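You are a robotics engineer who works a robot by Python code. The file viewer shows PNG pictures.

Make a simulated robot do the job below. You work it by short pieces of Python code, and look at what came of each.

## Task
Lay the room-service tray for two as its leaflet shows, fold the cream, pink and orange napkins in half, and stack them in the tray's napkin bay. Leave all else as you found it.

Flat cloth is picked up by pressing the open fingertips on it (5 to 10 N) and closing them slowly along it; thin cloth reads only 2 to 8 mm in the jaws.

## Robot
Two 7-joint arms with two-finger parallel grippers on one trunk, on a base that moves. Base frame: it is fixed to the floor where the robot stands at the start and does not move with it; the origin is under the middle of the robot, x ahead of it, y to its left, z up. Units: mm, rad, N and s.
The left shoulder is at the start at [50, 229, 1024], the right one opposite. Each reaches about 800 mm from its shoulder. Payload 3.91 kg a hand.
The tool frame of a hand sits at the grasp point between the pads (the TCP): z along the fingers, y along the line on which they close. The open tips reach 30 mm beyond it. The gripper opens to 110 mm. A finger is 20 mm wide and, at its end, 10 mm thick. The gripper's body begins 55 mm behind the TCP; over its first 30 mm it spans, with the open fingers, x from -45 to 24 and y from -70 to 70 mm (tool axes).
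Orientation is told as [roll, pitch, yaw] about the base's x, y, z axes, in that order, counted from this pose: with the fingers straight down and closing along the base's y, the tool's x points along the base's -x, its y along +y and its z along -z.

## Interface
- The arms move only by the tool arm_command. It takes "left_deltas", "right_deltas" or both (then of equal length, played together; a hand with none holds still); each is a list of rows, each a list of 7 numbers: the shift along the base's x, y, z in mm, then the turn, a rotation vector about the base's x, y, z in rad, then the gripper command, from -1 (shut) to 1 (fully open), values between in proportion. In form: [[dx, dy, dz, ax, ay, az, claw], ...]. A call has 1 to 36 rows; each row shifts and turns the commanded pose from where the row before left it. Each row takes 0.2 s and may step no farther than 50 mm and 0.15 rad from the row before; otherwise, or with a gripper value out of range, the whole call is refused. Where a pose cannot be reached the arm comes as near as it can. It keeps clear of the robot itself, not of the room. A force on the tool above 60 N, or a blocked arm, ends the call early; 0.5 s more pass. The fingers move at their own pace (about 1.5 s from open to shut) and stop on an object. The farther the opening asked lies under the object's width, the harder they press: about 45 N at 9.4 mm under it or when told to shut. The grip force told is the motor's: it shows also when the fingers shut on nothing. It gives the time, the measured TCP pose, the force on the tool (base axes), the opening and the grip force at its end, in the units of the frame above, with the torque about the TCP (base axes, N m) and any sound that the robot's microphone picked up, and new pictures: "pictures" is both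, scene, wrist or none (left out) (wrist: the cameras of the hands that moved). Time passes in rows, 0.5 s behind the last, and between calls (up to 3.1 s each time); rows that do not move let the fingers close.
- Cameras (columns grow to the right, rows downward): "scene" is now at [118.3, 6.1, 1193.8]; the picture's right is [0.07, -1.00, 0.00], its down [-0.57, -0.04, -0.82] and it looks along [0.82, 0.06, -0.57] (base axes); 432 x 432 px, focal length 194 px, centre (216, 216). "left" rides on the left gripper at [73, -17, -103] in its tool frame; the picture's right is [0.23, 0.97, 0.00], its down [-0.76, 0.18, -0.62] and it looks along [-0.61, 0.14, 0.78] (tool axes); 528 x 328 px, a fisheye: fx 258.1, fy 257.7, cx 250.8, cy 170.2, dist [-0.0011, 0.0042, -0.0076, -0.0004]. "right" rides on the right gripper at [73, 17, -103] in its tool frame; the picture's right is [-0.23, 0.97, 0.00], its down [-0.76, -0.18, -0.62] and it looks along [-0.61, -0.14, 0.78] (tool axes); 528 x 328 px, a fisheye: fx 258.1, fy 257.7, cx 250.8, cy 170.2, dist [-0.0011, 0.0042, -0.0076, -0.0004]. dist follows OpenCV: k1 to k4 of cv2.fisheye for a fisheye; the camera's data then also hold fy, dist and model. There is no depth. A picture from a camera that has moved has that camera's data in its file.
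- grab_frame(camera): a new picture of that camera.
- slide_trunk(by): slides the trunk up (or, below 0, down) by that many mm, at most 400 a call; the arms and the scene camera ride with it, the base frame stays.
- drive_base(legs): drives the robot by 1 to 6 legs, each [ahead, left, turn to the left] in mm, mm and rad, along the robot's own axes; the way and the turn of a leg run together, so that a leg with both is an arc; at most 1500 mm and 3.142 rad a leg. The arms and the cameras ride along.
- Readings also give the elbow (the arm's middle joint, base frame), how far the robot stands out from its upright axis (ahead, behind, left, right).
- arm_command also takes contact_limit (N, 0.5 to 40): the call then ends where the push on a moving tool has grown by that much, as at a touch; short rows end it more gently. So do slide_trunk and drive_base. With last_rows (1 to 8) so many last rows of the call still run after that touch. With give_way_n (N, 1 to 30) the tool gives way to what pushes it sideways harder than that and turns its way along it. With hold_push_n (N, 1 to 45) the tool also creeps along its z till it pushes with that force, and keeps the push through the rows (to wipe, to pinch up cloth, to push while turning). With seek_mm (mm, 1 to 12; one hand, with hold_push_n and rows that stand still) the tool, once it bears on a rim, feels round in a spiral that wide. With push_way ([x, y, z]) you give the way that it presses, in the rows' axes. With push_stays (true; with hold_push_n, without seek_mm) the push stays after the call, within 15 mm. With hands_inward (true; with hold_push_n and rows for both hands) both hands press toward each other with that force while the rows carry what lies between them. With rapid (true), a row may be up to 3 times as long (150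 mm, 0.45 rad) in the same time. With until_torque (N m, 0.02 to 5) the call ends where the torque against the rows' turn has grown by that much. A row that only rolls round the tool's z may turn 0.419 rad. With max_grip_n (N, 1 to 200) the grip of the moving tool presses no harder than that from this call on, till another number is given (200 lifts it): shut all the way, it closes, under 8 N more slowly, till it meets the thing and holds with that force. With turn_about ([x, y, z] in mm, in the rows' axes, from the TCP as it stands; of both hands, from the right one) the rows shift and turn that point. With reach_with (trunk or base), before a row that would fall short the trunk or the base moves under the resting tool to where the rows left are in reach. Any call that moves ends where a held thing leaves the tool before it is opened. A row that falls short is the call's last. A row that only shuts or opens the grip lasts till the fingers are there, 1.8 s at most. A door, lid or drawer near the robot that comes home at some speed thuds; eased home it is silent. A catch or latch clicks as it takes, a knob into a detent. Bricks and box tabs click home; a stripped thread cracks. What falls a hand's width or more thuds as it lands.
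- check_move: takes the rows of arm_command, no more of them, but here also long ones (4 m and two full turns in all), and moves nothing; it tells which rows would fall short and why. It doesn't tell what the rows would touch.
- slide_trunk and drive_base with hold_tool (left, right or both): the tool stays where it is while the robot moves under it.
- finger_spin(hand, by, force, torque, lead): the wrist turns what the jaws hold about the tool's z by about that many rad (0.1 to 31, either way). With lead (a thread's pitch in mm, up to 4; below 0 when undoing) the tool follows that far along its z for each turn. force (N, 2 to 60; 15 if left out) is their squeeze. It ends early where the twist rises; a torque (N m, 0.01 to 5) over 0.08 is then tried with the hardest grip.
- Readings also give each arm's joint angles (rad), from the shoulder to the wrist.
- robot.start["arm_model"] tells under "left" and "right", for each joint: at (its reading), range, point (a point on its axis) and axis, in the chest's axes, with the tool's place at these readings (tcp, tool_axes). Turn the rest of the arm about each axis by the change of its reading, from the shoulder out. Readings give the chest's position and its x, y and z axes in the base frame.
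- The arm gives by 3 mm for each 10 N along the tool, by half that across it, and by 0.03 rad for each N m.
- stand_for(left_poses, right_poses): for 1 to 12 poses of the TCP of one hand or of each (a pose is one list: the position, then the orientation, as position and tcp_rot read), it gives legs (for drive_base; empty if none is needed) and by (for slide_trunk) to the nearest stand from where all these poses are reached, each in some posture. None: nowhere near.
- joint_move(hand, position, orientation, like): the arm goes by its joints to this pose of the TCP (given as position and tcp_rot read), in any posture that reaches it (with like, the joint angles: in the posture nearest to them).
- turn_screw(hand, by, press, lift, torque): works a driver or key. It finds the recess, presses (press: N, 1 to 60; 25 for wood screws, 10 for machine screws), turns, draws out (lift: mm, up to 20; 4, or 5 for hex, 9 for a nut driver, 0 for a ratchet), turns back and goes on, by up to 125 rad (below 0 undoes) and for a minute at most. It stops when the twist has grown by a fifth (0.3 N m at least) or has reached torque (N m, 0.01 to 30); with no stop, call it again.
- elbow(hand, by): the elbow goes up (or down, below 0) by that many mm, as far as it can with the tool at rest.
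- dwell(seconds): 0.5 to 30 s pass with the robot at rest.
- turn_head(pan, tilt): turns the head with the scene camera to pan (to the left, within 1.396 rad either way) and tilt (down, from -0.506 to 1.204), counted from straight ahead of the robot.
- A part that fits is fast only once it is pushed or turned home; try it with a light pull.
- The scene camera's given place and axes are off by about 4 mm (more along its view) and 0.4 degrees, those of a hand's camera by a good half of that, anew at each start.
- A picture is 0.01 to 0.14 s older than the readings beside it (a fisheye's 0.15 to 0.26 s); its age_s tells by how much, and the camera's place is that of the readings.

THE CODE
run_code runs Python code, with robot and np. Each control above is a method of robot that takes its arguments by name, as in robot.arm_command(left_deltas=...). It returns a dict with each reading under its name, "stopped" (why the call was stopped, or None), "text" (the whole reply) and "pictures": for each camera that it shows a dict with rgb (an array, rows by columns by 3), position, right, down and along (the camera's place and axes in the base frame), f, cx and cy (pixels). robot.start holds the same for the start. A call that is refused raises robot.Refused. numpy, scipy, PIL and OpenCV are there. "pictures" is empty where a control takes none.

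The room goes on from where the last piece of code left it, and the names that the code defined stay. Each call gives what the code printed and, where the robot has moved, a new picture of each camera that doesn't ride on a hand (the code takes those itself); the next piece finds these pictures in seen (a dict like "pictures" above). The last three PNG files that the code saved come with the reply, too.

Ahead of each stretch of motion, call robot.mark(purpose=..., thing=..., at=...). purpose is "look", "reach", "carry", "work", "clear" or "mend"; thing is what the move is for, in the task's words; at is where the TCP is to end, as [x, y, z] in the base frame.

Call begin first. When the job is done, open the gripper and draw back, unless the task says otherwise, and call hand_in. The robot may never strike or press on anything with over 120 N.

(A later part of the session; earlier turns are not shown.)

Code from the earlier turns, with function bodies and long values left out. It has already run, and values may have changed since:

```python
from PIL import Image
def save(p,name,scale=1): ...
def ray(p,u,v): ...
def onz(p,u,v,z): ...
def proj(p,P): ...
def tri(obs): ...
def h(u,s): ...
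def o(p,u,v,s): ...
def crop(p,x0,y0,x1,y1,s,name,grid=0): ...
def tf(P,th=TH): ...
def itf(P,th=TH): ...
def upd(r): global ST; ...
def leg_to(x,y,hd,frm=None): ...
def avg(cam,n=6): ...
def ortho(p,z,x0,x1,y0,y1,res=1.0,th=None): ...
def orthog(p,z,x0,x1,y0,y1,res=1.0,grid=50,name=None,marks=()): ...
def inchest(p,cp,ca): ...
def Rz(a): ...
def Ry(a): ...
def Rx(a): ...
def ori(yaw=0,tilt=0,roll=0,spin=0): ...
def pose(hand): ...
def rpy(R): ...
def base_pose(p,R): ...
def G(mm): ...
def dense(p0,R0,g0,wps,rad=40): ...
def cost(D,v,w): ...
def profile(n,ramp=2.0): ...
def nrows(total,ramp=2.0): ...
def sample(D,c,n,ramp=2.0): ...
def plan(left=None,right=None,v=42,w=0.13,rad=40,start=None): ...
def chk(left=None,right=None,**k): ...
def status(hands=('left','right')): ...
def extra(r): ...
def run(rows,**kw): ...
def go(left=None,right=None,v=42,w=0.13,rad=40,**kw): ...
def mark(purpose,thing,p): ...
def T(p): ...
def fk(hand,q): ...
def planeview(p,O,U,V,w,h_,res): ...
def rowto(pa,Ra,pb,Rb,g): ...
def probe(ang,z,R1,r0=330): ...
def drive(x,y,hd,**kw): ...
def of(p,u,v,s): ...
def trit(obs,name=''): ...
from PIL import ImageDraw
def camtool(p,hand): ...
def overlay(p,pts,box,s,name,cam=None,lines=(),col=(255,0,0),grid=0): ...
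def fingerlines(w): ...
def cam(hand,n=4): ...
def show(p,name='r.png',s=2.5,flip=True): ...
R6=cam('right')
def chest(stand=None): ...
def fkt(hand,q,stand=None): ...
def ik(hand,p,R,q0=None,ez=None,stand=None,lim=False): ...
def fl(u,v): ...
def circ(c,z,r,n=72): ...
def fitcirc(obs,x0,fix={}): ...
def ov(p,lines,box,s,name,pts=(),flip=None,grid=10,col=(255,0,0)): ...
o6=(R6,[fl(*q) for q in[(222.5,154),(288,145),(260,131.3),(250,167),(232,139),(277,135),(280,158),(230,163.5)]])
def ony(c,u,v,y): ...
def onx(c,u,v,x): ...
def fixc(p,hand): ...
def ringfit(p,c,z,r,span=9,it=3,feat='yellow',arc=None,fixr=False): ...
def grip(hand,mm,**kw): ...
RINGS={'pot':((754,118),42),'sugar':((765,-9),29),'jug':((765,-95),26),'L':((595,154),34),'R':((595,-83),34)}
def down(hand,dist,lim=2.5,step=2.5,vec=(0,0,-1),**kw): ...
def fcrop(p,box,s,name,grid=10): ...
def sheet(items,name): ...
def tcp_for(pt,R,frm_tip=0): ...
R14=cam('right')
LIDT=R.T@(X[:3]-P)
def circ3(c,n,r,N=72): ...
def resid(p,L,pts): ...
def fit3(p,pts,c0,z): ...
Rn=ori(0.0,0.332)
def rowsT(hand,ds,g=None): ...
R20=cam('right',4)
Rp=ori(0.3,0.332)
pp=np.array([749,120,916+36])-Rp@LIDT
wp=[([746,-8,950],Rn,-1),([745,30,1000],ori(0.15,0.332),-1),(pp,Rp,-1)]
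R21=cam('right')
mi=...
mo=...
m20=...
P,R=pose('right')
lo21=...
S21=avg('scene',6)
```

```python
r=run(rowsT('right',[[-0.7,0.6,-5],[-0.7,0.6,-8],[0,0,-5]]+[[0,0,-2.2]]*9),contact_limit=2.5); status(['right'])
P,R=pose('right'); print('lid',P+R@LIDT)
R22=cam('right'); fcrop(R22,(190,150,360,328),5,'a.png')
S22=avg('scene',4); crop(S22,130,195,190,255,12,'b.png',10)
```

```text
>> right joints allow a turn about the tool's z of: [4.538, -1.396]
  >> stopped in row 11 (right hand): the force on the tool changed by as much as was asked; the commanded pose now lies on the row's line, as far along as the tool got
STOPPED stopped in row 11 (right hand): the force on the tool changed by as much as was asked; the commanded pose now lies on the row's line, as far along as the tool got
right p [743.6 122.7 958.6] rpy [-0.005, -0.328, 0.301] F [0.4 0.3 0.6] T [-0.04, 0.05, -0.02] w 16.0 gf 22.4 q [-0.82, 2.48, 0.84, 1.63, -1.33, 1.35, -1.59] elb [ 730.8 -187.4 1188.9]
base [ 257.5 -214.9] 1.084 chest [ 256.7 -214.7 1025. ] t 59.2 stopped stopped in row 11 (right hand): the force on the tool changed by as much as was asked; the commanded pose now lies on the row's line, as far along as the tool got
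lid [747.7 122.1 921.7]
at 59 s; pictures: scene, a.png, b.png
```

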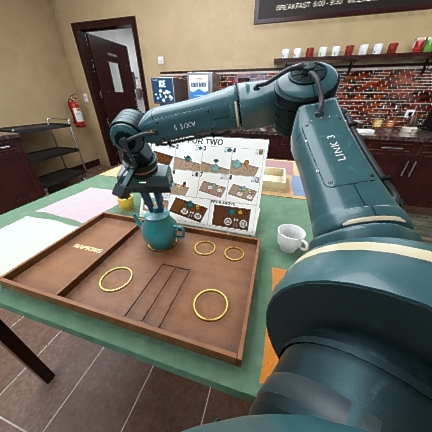

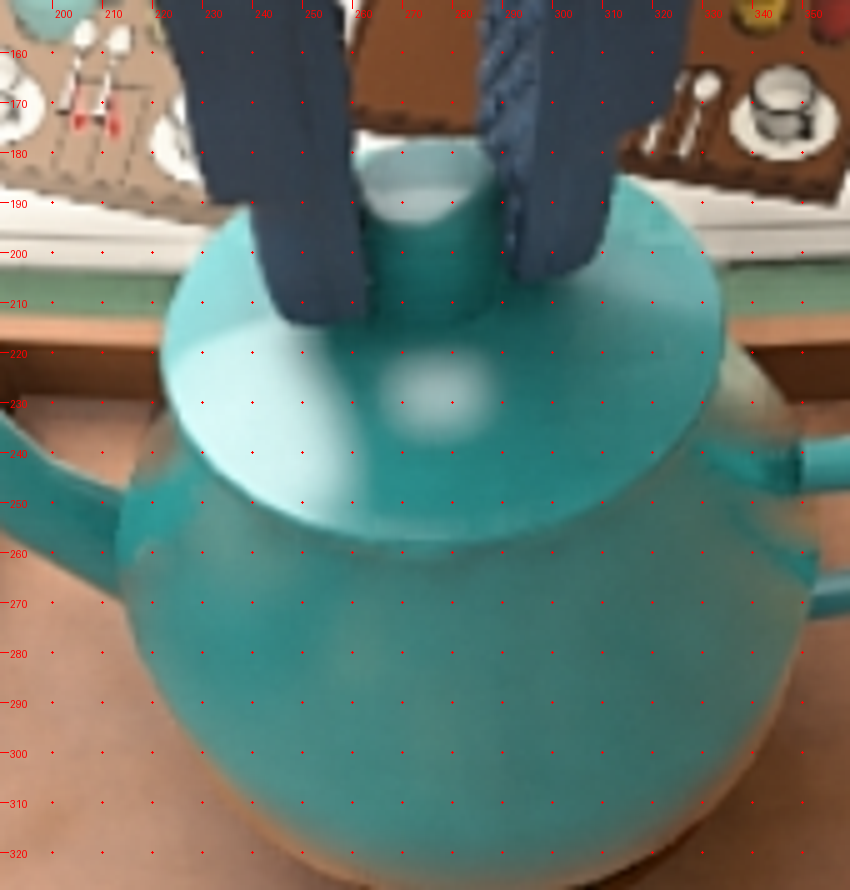

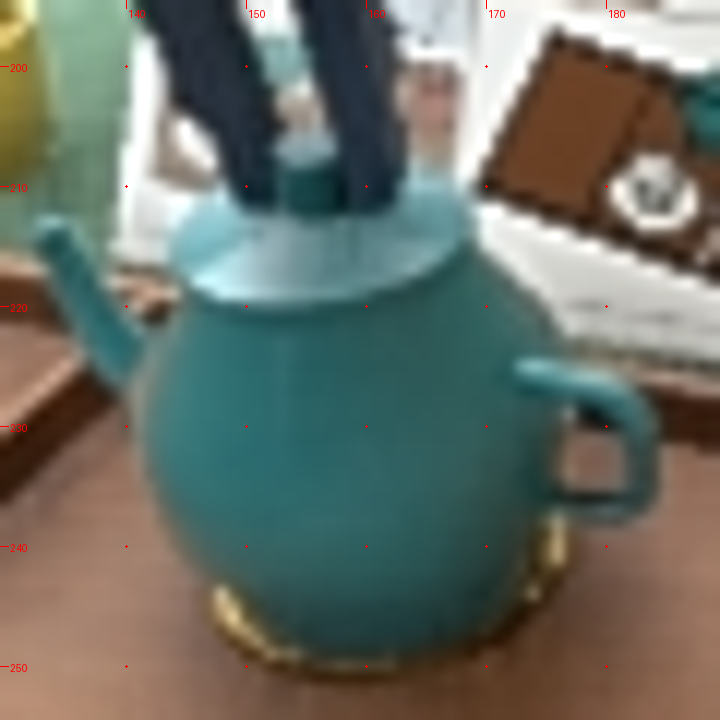

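```python
mark('clear',"the teapot's lid",[735,100,1010])
r=grip('right',34,max_grip_n=200)
r=go(right=[([738,118,990],None,G(45)),([740,60,1005],ori(0.35,0.3),G(85))],v=30,rad=25)
S23=avg('scene',4); crop(S23,130,195,190,255,10,'b.png',10)
R23=cam('right'); show(R23)
```

```text
>> right joints allow a turn about the tool's z of: [4.538, -1.396]
right p [743.6 122.7 958.6] rpy [-0.005, -0.328, 0.301] F [0.3 0.1 0.1] T [-0.02, 0.05, -0.02] w 33.9 gf 0.1 q [-0.82, 2.48, 0.84, 1.63, -1.33, 1.35, -1.59] elb [ 730.8 -187.4 1188.9]
base [ 257.5 -214.9] 1.084 chest [ 256.7 -214.7 1025. ] t 59.7 stopped None
  >> right joints allow a turn about the tool's z of: [4.712, -1.396]
right p [ 740.5   59.4 1004.8] rpy [0.005, -0.3, 0.351] F [-0.5 -0.1  0. ] T [-0.01, -0.06, -0.02] w 84.6 gf 0.0 q [-0.61, 2.31, 0.83, 1.8, -1.29, 1.46, -1.66] elb [ 741.  -256.5 1196.9]
base [ 257.5 -214.9] 1.084 chest [ 256.7 -214.7 1025. ] t 61.3 stopped None
at 61 s; pictures: scene, b.png, r.png
```

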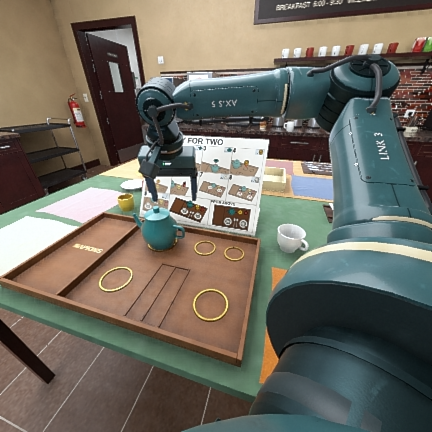

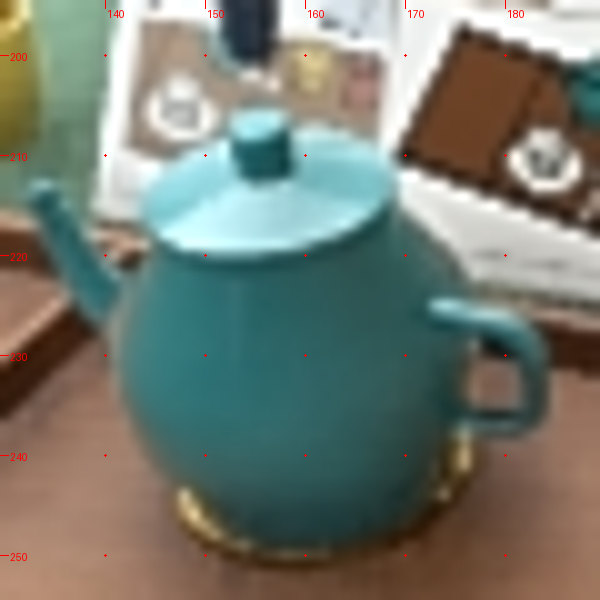

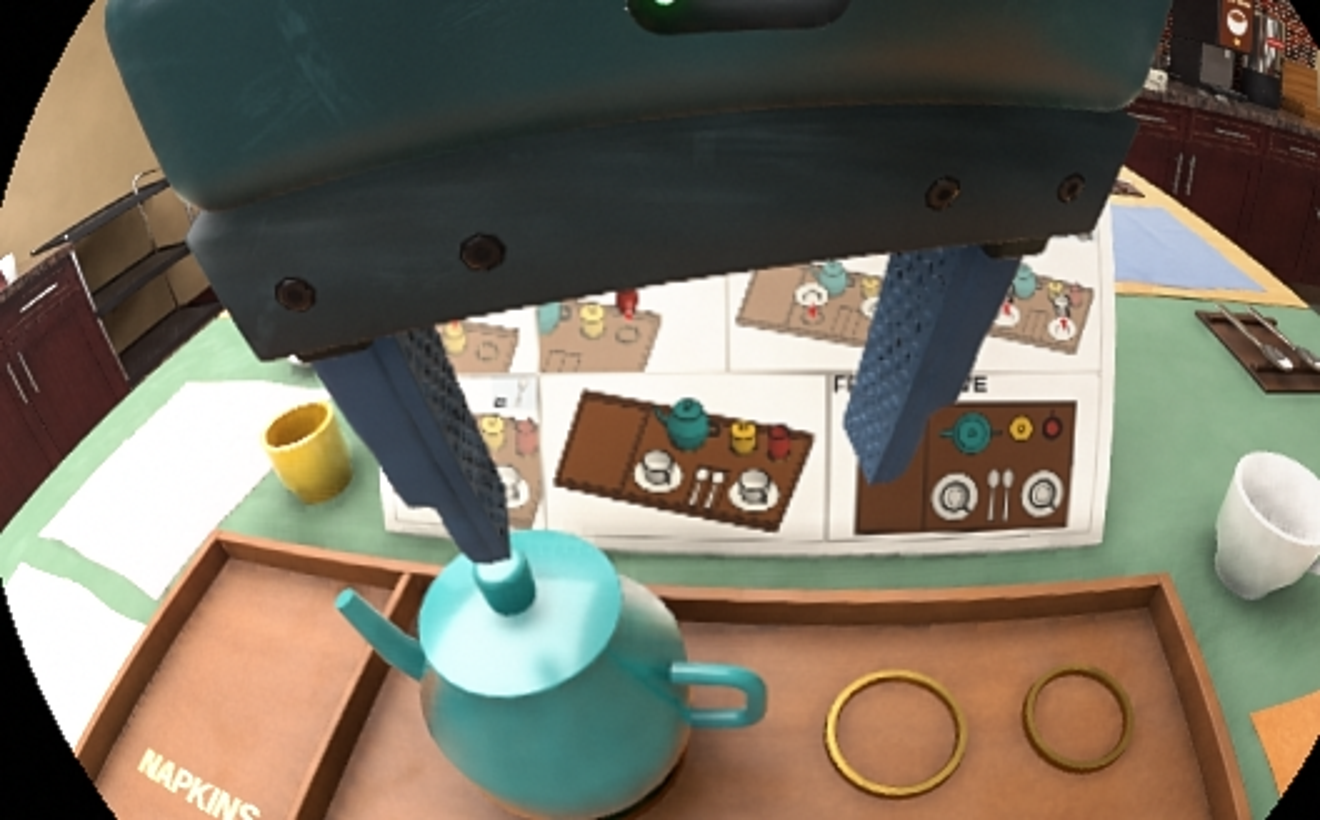

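```python
mark('reach','the sugar bowl',[905,365,875])
r=drive(255,75,1.0)
R24=cam('right'); show(R24); S24=avg('scene',4); save(S24,'s.png',3)
sheet([(R23,(95,150,155,210),10),(R21,(105,152,165,212),10)],'a.png')
```

```text
left p [286.  558.  980.1] rpy [-0.008, 0.005, 1.005] F [ 0.3 -0.  -0.2] T [0.01, 0.04, 0.0] w 110.1 gf 0.0 q [2.1, 0.9, -1.78, 1.83, 1.95, -1.69, 0.92] elb [  -9.6  516.3 1126. ]
right p [ 760.1  306.2 1005. ] rpy [0.005, -0.3, 0.266] F [-0.2  0.3  0. ] T [-0.03, -0.02, -0.02] w 84.6 gf 0.2 q [-0.62, 2.31, 0.83, 1.8, -1.29, 1.46, -1.66] elb [ 732.8   -9.4 1196.9]
base [252.6  77.1] 1.0 chest [ 254.4   73.9 1025.1] t 63.6 stopped None
at 64 s; pictures: scene, s.png, _t.png, a.png
```

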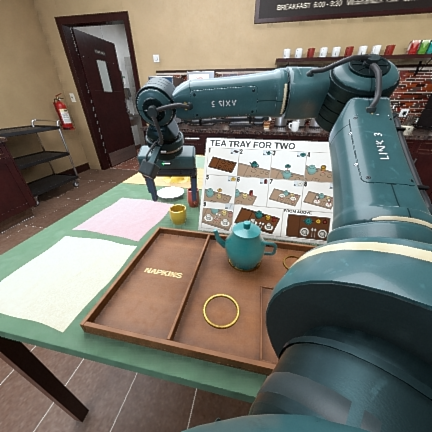

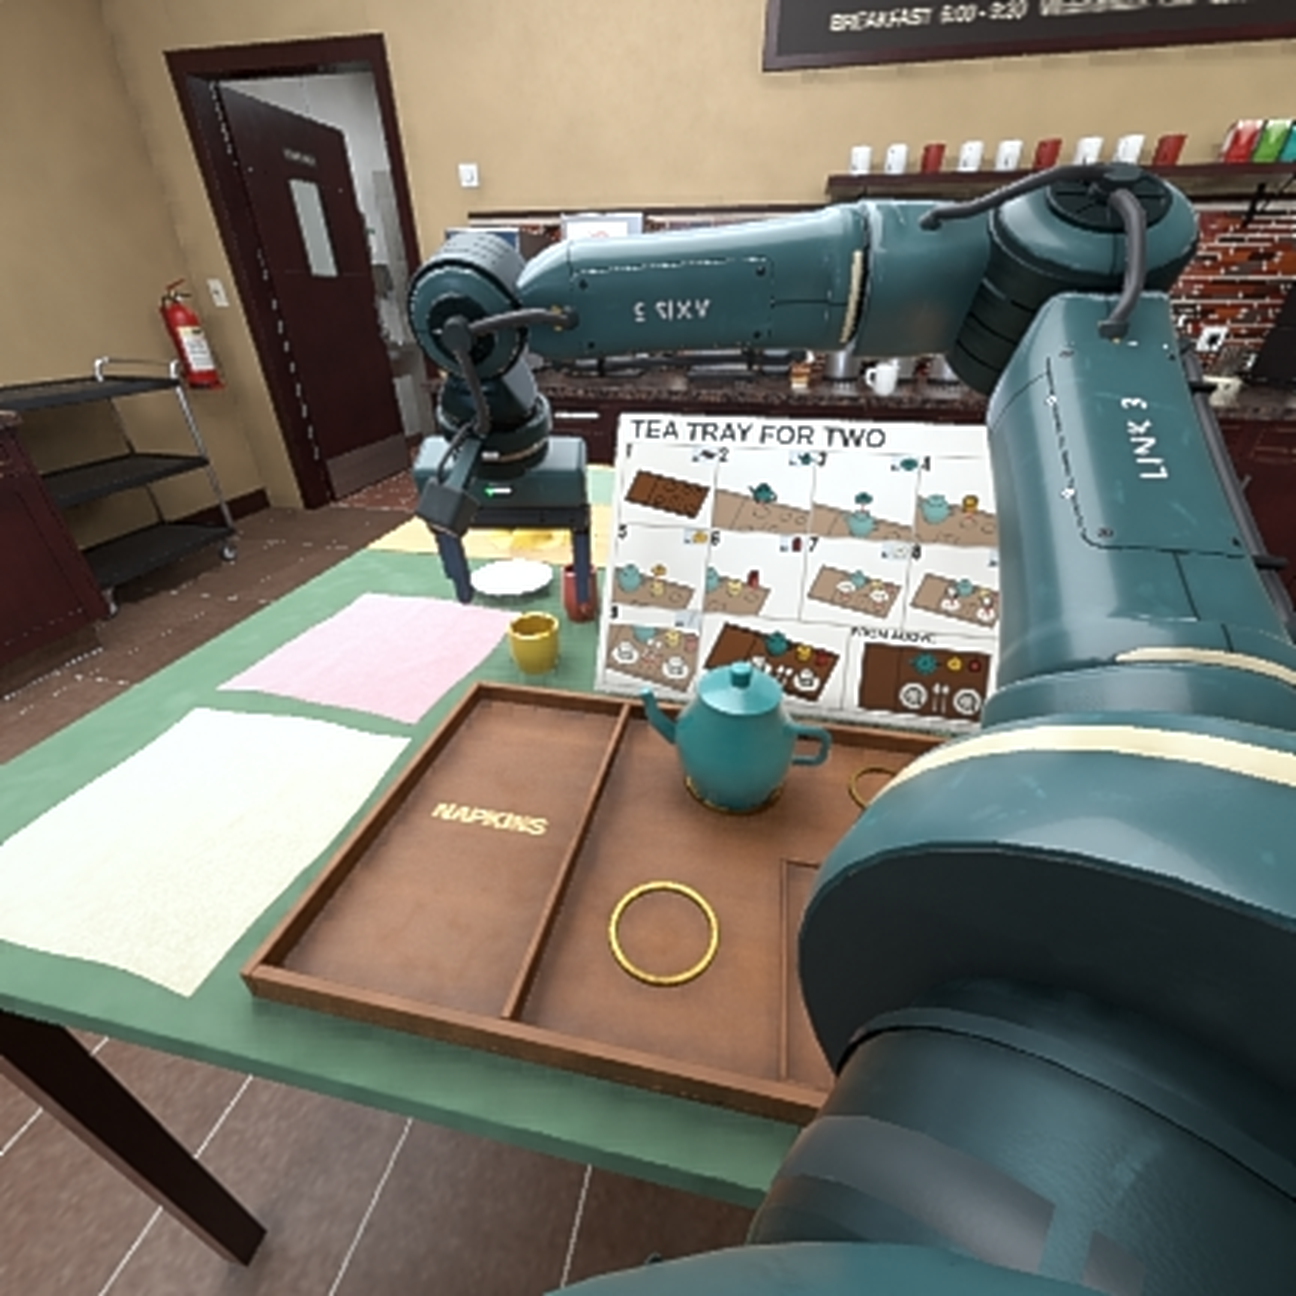

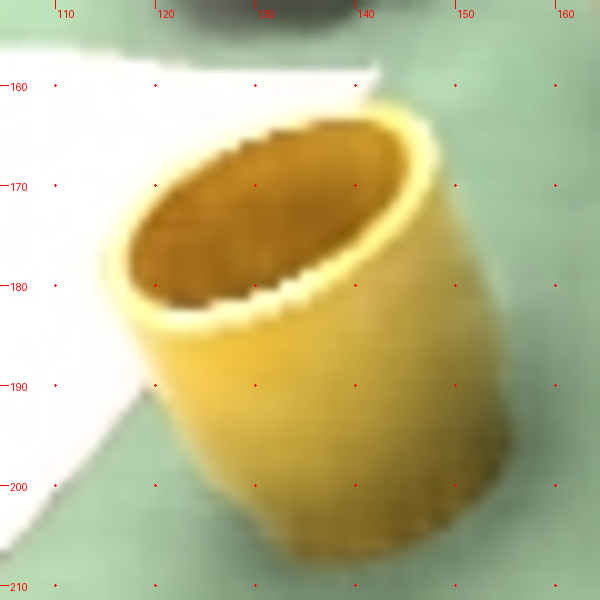

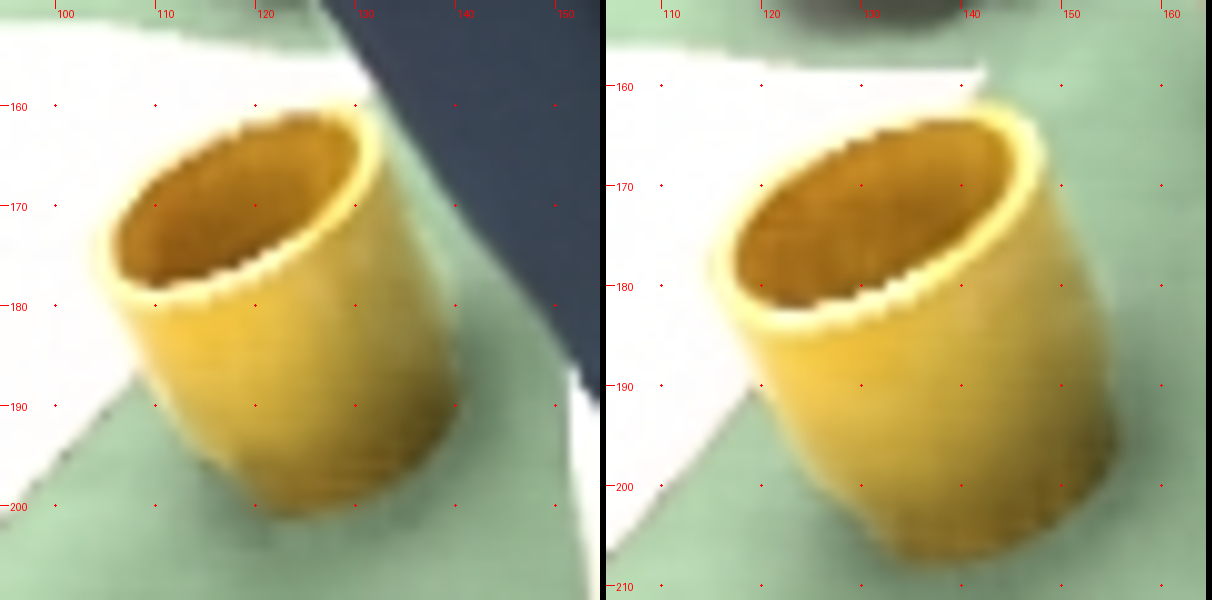

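```python
import io
def cropim(p,box,s,grid=10):
    a=p['rgb'][::-1,::-1].copy() if p.get('model')=='fisheye' and p.get('flip',True) else p['rgb']
    x0,y0,x1,y1=box
    im=Image.fromarray(a).crop((x0,y0,x1,y1)).resize((int((x1-x0)*s),int((y1-y0)*s)),Image.BICUBIC); d=ImageDraw.Draw(im)
    if grid:
        for x in range((x0//grid+1)*grid,x1,grid):
            X=(x+0.5-x0)*s; d.line([(X,0),(X,8)],fill=(255,0,0)); d.text((X+2,8),str(x),fill=(255,0,0))
            for y in range((y0//grid+1)*grid,y1,grid):
                Y=(y+0.5-y0)*s; d.ellipse([X-1,Y-1,X+1,Y+1],fill=(255,0,0))
        for y in range((y0//grid+1)*grid,y1,grid):
            Y=(y+0.5-y0)*s; d.line([(0,Y),(8,Y)],fill=(255,0,0)); d.text((10,Y-4),str(y),fill=(255,0,0))
    return im
def sheet(items,name):
    ims=[cropim(*it) if not isinstance(it,Image.Image) else it for it in items]
    W=sum(i.width for i in ims)+6*len(ims); H=max(i.height for i in ims); out=Image.new('RGB',(W,H)); x=0
    for i in ims: out.paste(i,(x,0)); x+=i.width+6
    out.save(name)
show(R24); sheet([(R24,(200,105,330,270),7)],'a.png')
```

```text
at 64 s; pictures: r.png, a.png
```

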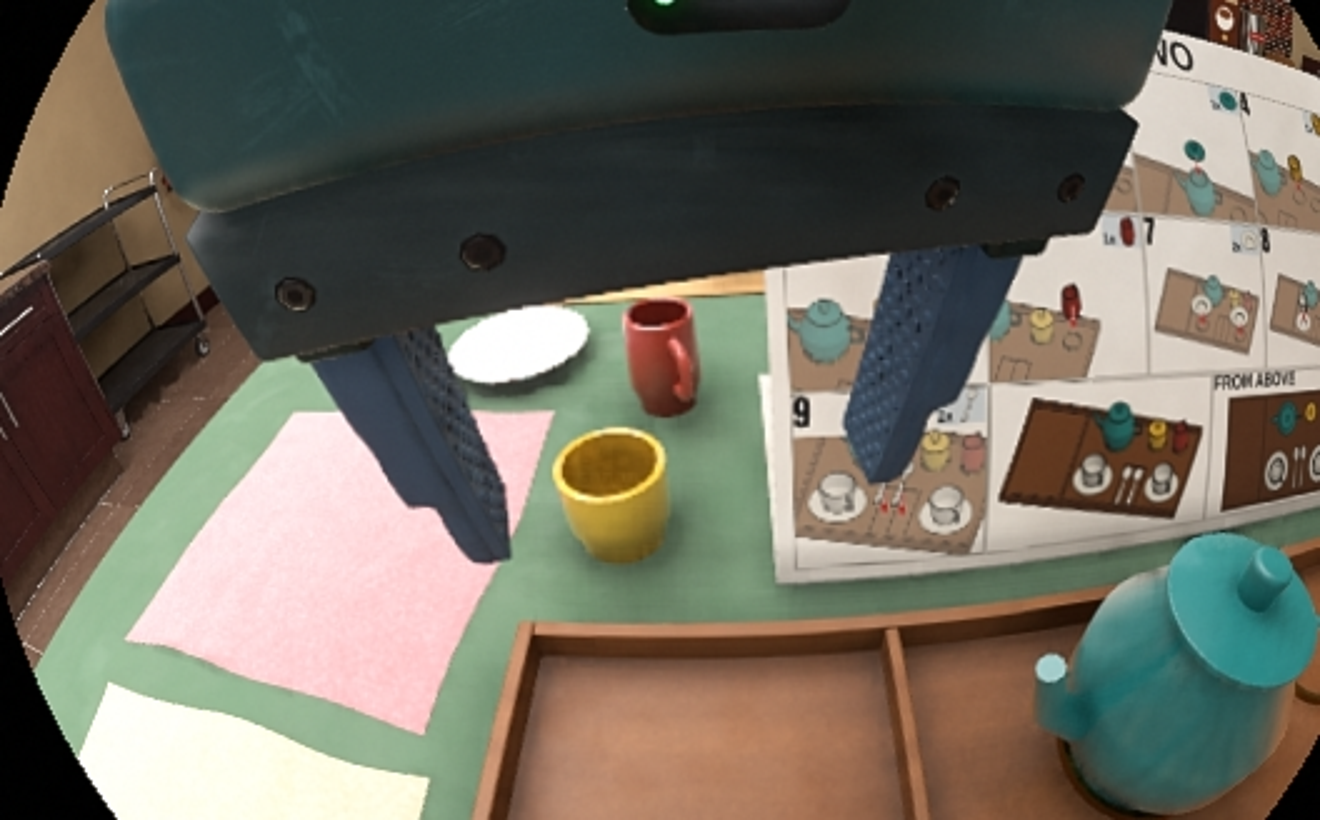

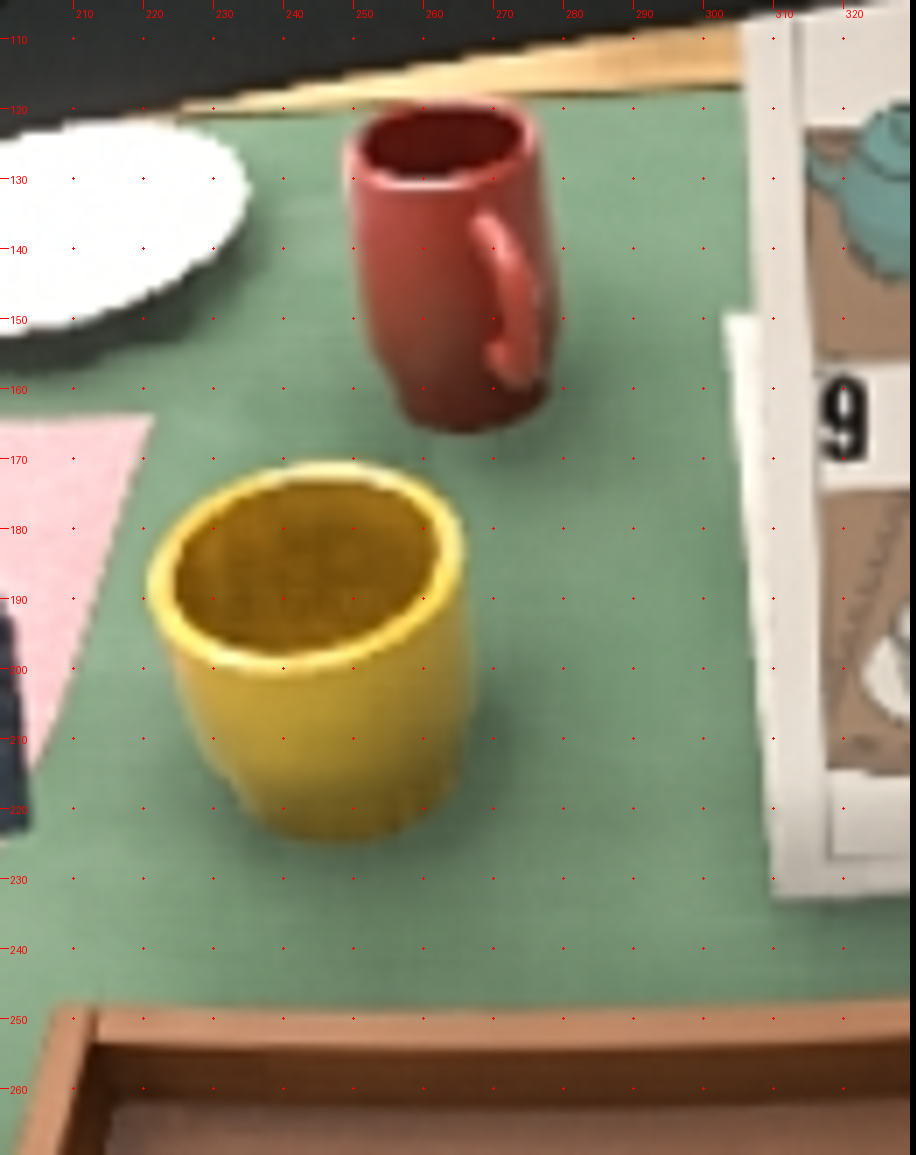

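```python
F=lambda L:[fl(*q) for q in L]
b24=(R24,F([(224.3,188),(228,179.5),(237,174.3),(247,172.8),(257,174.8),(262.3,182),(259,190.5),(250,196),(240,198),(229,195.3)]))
b23=(R23,F([(105.7,174),(108,168.5),(115,163.5),(124,161),(129.3,162),(130.5,165),(127,170.3),(119,175.7),(110,178.3)]))
print('bowl rim inner',fitcirc([b24,b23],(905,365,875,27)))
f24=(R24,F([(234,219),(239,223),(247,224.8),(255,223.6),(261,219.8),(264.5,214.5)])); f23=(R23,F([(120,199),(124,201.3),(130,200.2),(136,197),(140,191.5)]))
print('bowl foot',fitcirc([f24,f23],(905,365,815,23)))
X,_=fitcirc([b24,b23],(905,365,875,27)); print(fitcirc([f24],(905,365,815,23),{0:X[0],1:X[1]}))
for k in ('sugar','jug'): print(k,ringfit(R23,RINGS[k][0],825.5,RINGS[k][1],span=10))
Rb=ori(0.3,0.3); Rb2=ori(-0.9,0.3)
print(chk(right=[([885,358,935],Rb),([900,362,875],Rb),([895,360,960],Rb),([680,330,965],ori(0,0.3)),([640,120,965],ori(-0.5,0.3)),([750,-10,950],Rb2),([757,-10,880],Rb2)]))
```

```text
bowl rim inner (array([905.7, 363.7, 863. ,  24.9]), array([ 0.1, -0.6, -0.7, -0.7, -1.2, -0.5,  0.4,  1. ,  0.8,  0.6, -0.7,  0.3,  1.2,  1.9,  1.6,  0.1, -0.4, -0.8, -2. ]))
bowl foot (array([906.6, 364.1, 806.7,  22.6]), array([ 0. ,  1. ,  1.2,  0.8,  0.5, -0.3, -1.4, -1.6, -1. , -0.7,  0.3]))
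(array([905.7, 363.7, 810.8,  23.3]), array([ 0.1,  0.3,  0.2, -0.2, -0.2, -0.2]))
sugar (array([758.9, -14.1]), np.float64(28.521676656403333), 72, 0.06396593434411457)
jug (array([ 760.1, -100.1]), np.float64(25.595664081803264), 45, 0.08184842373858814)
(24, 'every row is in reach')
at 64 s; pictures: scene
```

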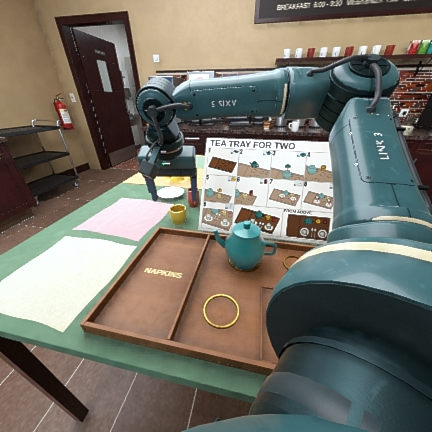

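```python
gb=np.array([905,363.5,852])-Rb[:,2]*17
pre=gb-Rb[:,2]*15+[0,0,38]
r=go(right=[([850,350,975],Rb,G(84)),(pre,Rb,G(84))],rad=40,v=36)
R25=cam('right'); sheet([(R25,(180,120,380,290),6)],'a.png')
```

```text
>> right joints allow a turn about the tool's z of: [5.061, -0.873]
right p [896.7 360.8 920.1] rpy [0.003, -0.3, 0.3] F [-0.2  0.2  0.1] T [-0.04, -0.03, -0.03] w 84.6 gf 0.1 q [-0.99, 2.4, 0.81, 1.27, -1.33, 1.24, -2.05] elb [ 753.    60.3 1145.2]
base [252.6  77.7] 1.0 chest [ 254.4   74.3 1025.2] t 65.3 stopped None
at 65 s; pictures: scene, a.png
```

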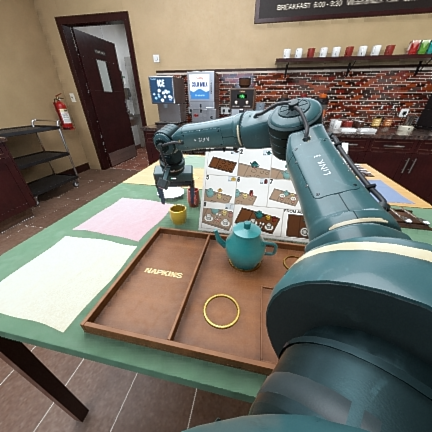

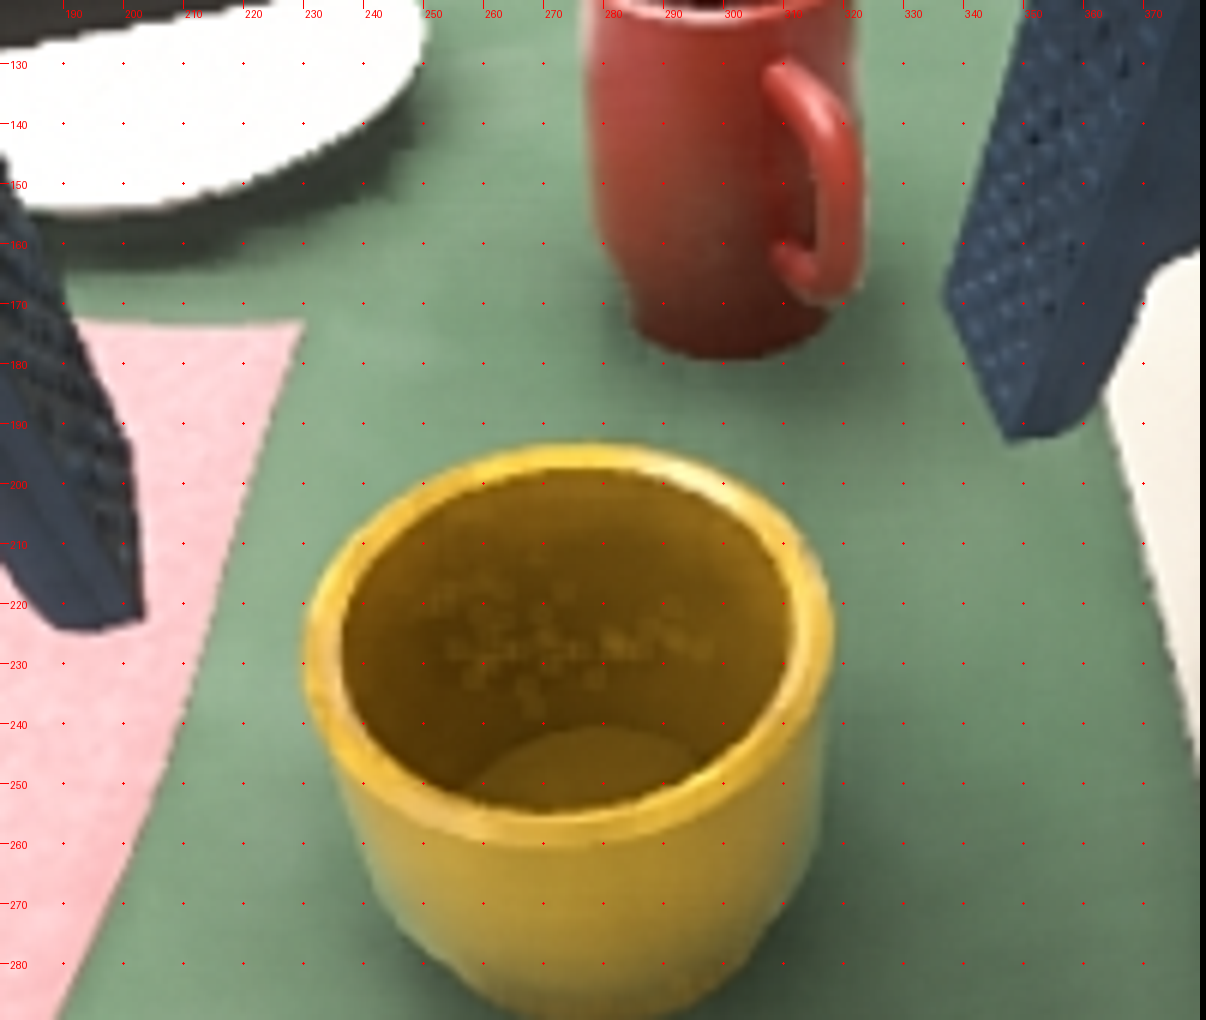

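```python
b25=(R25,F([(236.2,226),(240,213),(252,202.7),(265,198.3),(278,197.3),(295,201),(307,210),(311.8,223),(308,236),(297,247),(283,253.3),(270,255),(255,252),(242,242.5)]))
o25=(R25,F([(229.7,228),(234,212),(250,198.7),(277,193.2),(300,197.7),(313,208),(318.4,223),(272,260.6),(252,257.5),(292,256)]))
print(fitcirc([b25,b24],(905,365,865,25))); 
for z in (863,866,869): print(fitcirc([b25],(905,365,865,25),{2:z})[0],fitcirc([o25],(905,365,865,29),{2:z})[0])
```

```text
(array([907. , 365.4, 862.7,  25.5]), array([-0.1, -0.8, -0.5,  0.2,  0.4,  0.3,  0.2,  0.1,  0.4,  0.4, -0.1, -0.6, -0.6, -0.2,  1.5,  0.7,  0.3, -0.1, -1. , -1.1, -0.4,  0.4,  0.6,  1.1]))
[906.6 365.6 863.   25.5] [906.8 365.6 863.   30. ]
[904.1 365.2 866.   24.9] [904.3 365.2 866.   29.3]
[901.5 364.7 869.   24.4] [901.8 364.7 869.   28.7]
at 65 s; pictures: none, as the robot has not moved
```

```python
gb=np.array([906,365.4,852])-Rb[:,2]*17
r=go(right=[(gb+[0,0,30],Rb,G(80)),(gb,Rb,G(74))],v=20,rad=15,contact_limit=4)
r=grip('right',None,max_grip_n=25)
R26=cam('right'); sheet([(R26,(180,110,380,290),6)],'a.png')
```

```text
>> right joints allow a turn about the tool's z of: [5.061, -0.873]
right p [900.1 363.9 868.4] rpy [-0.003, -0.3, 0.304] F [-0.2  0.   0.2] T [-0.01, -0.03, -0.02] w 74.6 gf 0.1 q [-1.07, 2.41, 0.77, 1.27, -1.35, 1.14, -2.02] elb [ 757.6   70.5 1127. ]
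base [252.6  77.7] 1.0 chest [ 254.4   74.3 1025.2] t 67.9 stopped None
  >> right joints allow a turn about the tool's z of: [5.061, -0.873]
right p [900.  364.1 868.4] rpy [-0.003, -0.302, 0.297] F [-0.6  0.8  0.1] T [-0.04, -0.06, -0.03] w 57.3 gf 21.7 q [-1.07, 2.41, 0.77, 1.27, -1.35, 1.14, -2.02] elb [ 756.9   72.  1127. ]
base [252.6  77.7] 1.0 chest [ 254.4   74.4 1025.2] t 69.1 stopped None
at 69 s; pictures: scene, a.png
```

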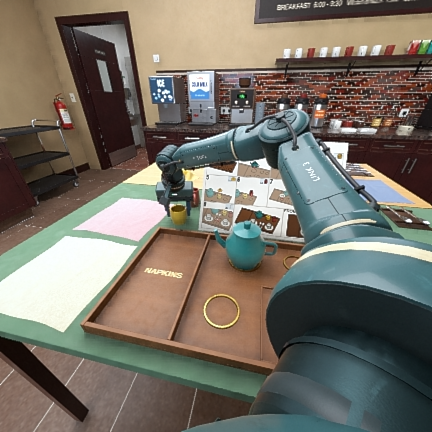

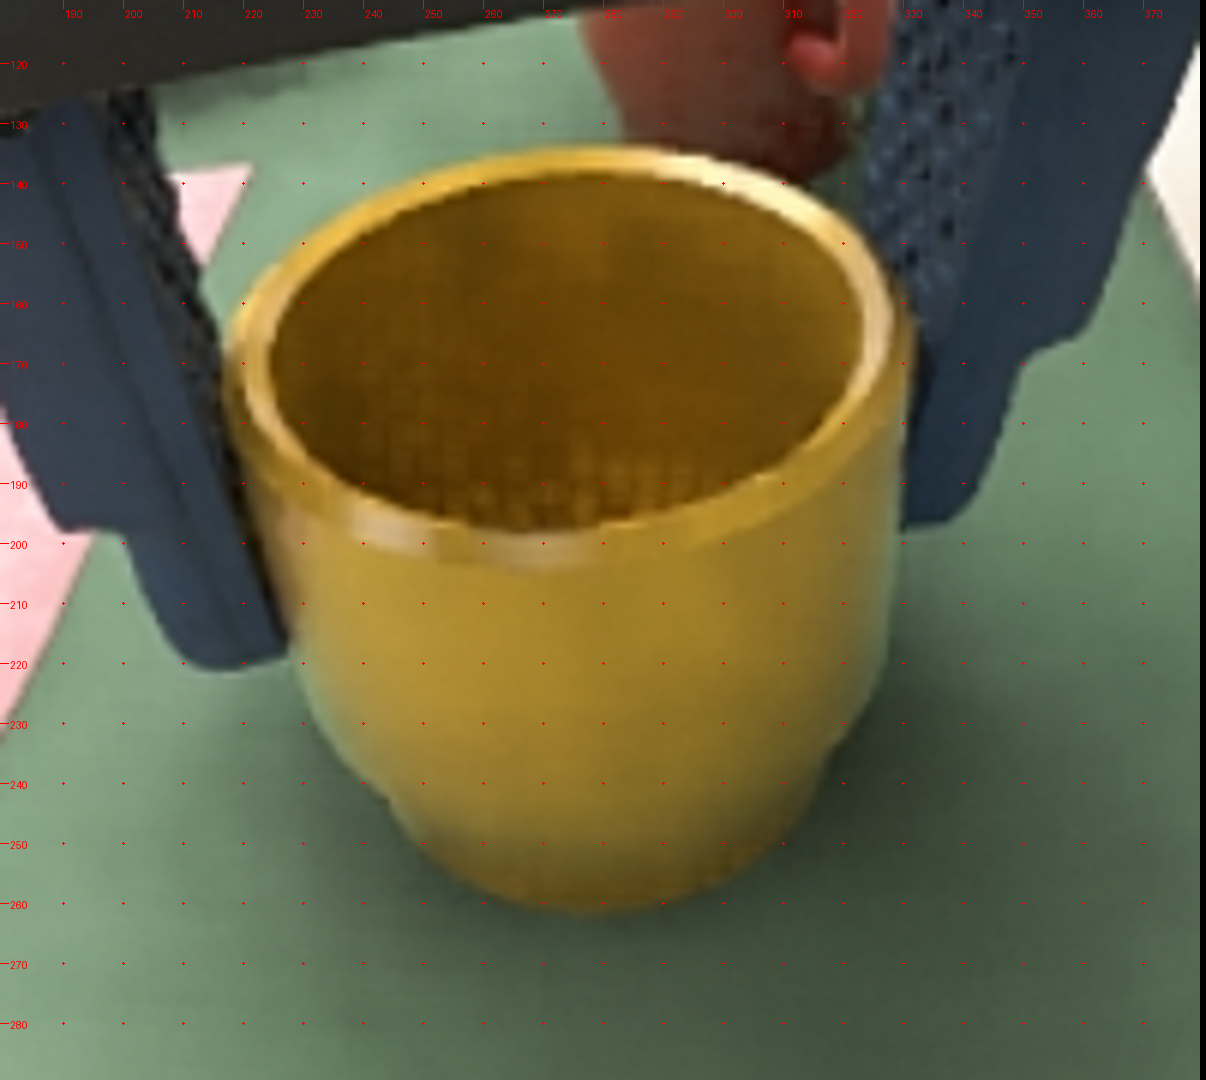

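```python
b26=(R26,F([(224.3,170),(228,158),(240,147.5),(260,140),(279,138.2),(298,140.5),(315,149),(323.3,162),(320,175),(310,187),(292,195.2),(270,198),(250,196),(233,187.5)]))
o26=(R26,F([(216.5,171),(224,154),(240,142),(260,135.5),(279,133.6),(300,136),(319,145),(331.3,163),(270,204.7),(248,202.7),(292,202)]))
f26=(R26,F([(245,244),(251,252),(262,258.7),(277,261.5),(292,260),(305,253.5),(313,245),(316.5,237)]))
print(fitcirc([b26,b25],(905,365,865,25)))
for z in (863,865,867): 
    X=fitcirc([b26],(905,365,865,25),{2:z})[0]; print(X,fitcirc([o26],(905,365,865,29),{2:z})[0], fitcirc([f26],(905,365,812,23),{0:X[0],1:X[1]})[0])
for z in (810,813,816): print('foot',fitcirc([f26],(905,365,812,23),{2:z}))
```

```text
(array([904.9, 364.8, 865.1,  25.5]), array([ 0.4, -0.3, -0.3, -0.1, -0. , -0.6, -0.9, -1.4, -0.4, -1.1, -0.7, -0.1, -0.4, -0.1,  0.3, -0.6, -0.3,  0.4,  0.7,  0.8,  0.8,  1. ,  1.3,  1.2,  0.7,
        0.1, -0. ,  0.4]))
[907.7 364.9 863.   26.5] [908.1 364.9 863.   31. ] [907.7 364.9 806.7  25.3]
[905.  364.6 865.   25.8] [905.4 364.5 865.   30.2] [905.  364.6 810.1  24.7]
[902.3 364.2 867.   25.2] [902.7 364.2 867.   29.4] [902.3 364.2 813.5  24. ]
foot (array([905.1, 364.1, 810. ,  24.6]), array([-0. , -0.1,  0. ,  0.3, -0.2, -0.1,  0. ,  0.1]))
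foot (array([902.7, 363.8, 813. ,  24. ]), array([-0. , -0.1,  0. ,  0.3, -0.2, -0.1,  0. ,  0.1]))
foot (array([900.3, 363.4, 816. ,  23.5]), array([-0. , -0.1,  0. ,  0.3, -0.2, -0.1,  0. ,  0.1]))
at 69 s; pictures: none, as the robot has not moved
```

```python
P,R=pose('right'); FOOT=R.T@(np.array([903.3,364,812.5])-P); print(FOOT)
pp=np.array([759,-14,825.5+30])-Rb2@FOOT
wp=[([893,362,950],Rb,-1),([800,250,1025],ori(0.0,0.3),-1),([755,40,1020],ori(-0.65,0.3),-1),(pp+[0,-4,60],Rb2,-1),(pp,Rb2,-1)]
print(pp,chk(right=wp+[(pp-[0,0,36],Rb2)]))
mark('carry','the sugar bowl',pp-[0,0,34])
r=go(right=wp,v=38,rad=50)
R27=cam('right'); show(R27); sheet([(R27,(190,170,370,328),6)],'a.png')
```

```text
[13.6 -0.9 54.3]
[757.8 -11.  911.4] (17, 'every row is in reach')
  >> right joints allow a turn about the tool's z of: [4.014, -2.094]
right p [757.4 -11.1 911.2] rpy [0.0, -0.301, -0.902] F [-0.5 -0.2 -1.2] T [0.02, -0.03, 0.03] w 57.3 gf 21.9 q [0.84, 2.21, -0.82, 2.4, -1.44, 1.54, -0.9] elb [ 628.1 -246.5 1150.1]
base [252.6  77.7] 1.0 chest [ 254.5   74.3 1025.1] t 73.2 stopped None
at 73 s; pictures: scene, r.png, a.png
```

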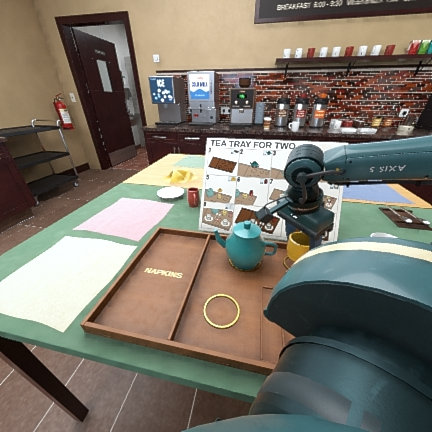

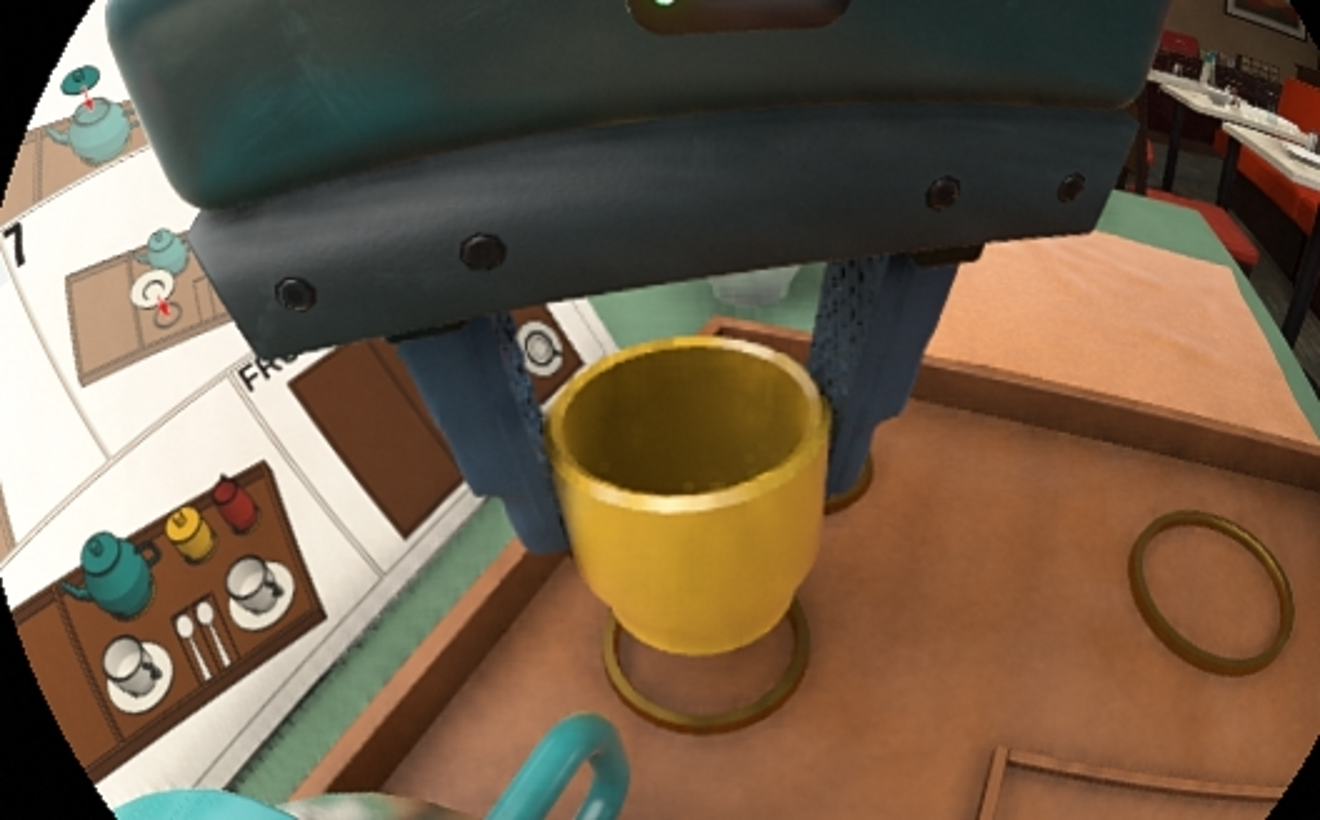

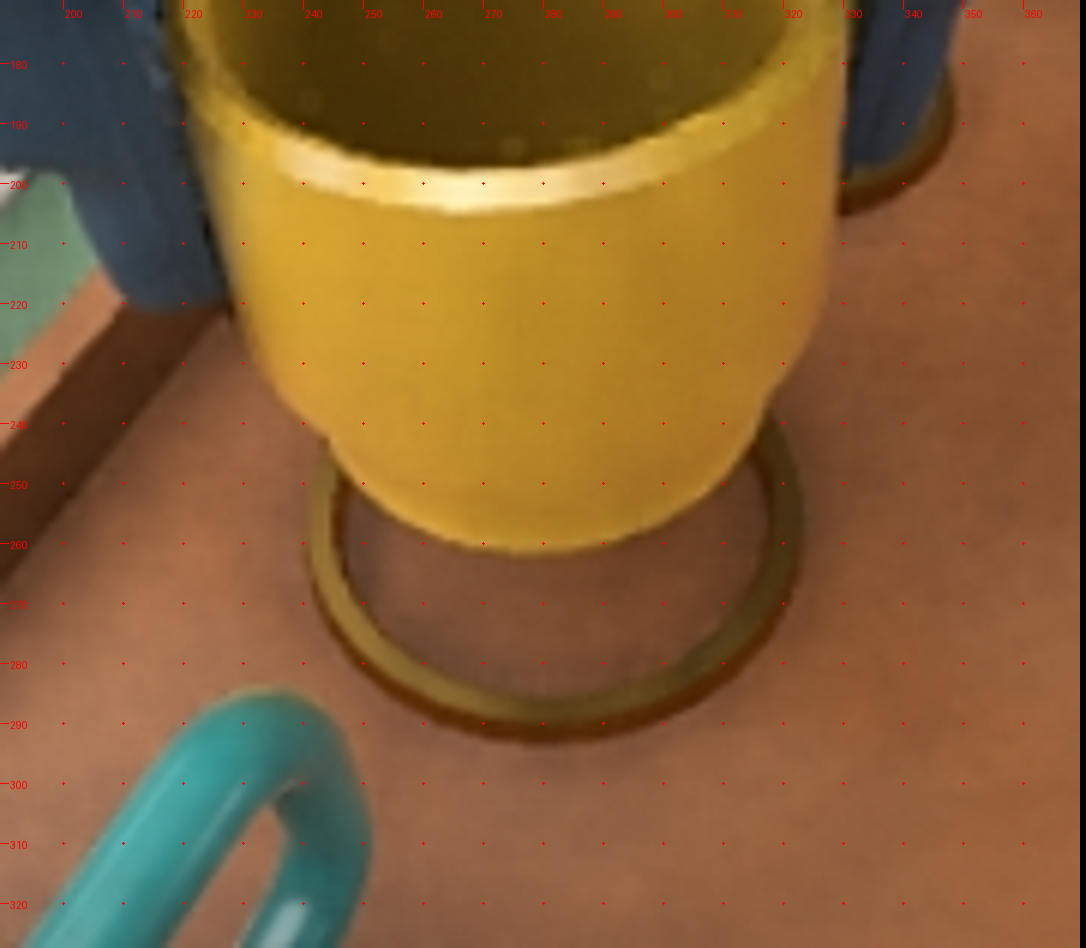

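```python
ri=(R27,F([(244.8,255),(246,264),(251,273.7),(263,282.3),(280,285.8),(297,282.8),(310,274),(316.7,263)]))
ro=(R27,F([(241,257),(245,272),(260,285.3),(280,290),(300,286),(315,275.3),(323,257),(321,245)]))
rb=(R27,F([(246,277),(260,288.3),(280,293.5),(300,289.7),(315,279)]))
for z in (823,825.5,828): print(z,fitcirc([ri],(759,-14,825,26),{2:z})[0],fitcirc([ro],(759,-14,825,30),{2:z})[0])
X=fitcirc([ro],(759,-14,825,30),{2:825.5})[0]; print('floor',fitcirc([rb],(759,-14,821,30),{0:X[0],1:X[1],3:X[3]}))
fg=lambda a:(a[...,1]-a[...,2])/(a[...,0]+20)*200
for z in (823,825.5,828): print(z,ringfit(R27,(759,-14),z,28,span=8,feat=fg,arc=(0.7,3.8)),ringfit(R27,(595,-83),z,34,span=10,feat=fg))
P,R=pose('right'); print(P+R@FOOT)
```

```text
823 [760.2 -18.1 823.   27.4] [759.9 -18.3 823.   30.7]
825.5 [759.4 -16.6 825.5  27. ] [759.1 -16.8 825.5  30.2]
828 [758.6 -15.1 828.   26.6] [758.3 -15.3 828.   29.8]
floor (array([759.1, -16.8, 819.4,  30.2]), array([-0.9,  0.2,  0.1,  0. , -0.2]))
823 (array([759.2, -16.6]), np.float64(28.466987778261455), 60, 0.07016818138401071) (array([591.3, -87.4]), np.float64(34.947175903758584), 72, 0.15962610033813363)
825.5 (array([758.4, -15.1]), np.float64(28.01830786052877), 60, 0.06370298452537959) (array([593.1, -84.9]), np.float64(34.41884971083765), 72, 0.15540100083261166)
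828 (array([757.6, -13.7]), np.float64(27.57063492699916), 60, 0.07189637664855297) (array([594.9, -82.4]), np.float64(33.89011837440591), 72, 0.14772708194837492)
[758.6 -14.1 855.3]
at 73 s; pictures: none, as the robot has not moved
```

```python
Rb3=ori(-0.68,0.301)
pp=np.array([758.8,-16,825.5+4])-Rb3@FOOT
r=go(right=[(pp,Rb3,-1)],v=10,w=0.07)
R28=cam('right'); sheet([(R28,(220,210,340,290),10)],'a.png')
P,R=pose('right'); print(P+R@FOOT)
```

```text
>> right joints allow a turn about the tool's z of: [4.014, -1.92]
right p [757.4 -13.4 885.9] rpy [-0.003, -0.298, -0.675] F [-0.1  0.5 -0.9] T [-0.07, 0.02, 0.0] w 57.3 gf 21.8 q [0.86, 2.23, -0.95, 2.45, -1.55, 1.41, -1.1] elb [ 620.8 -251.8 1149.1]
base [252.6  77.7] 1.0 chest [ 254.5   74.3 1025.1] t 74.7 stopped None
[759.  -16.1 830. ]
at 75 s; pictures: scene, a.png
```

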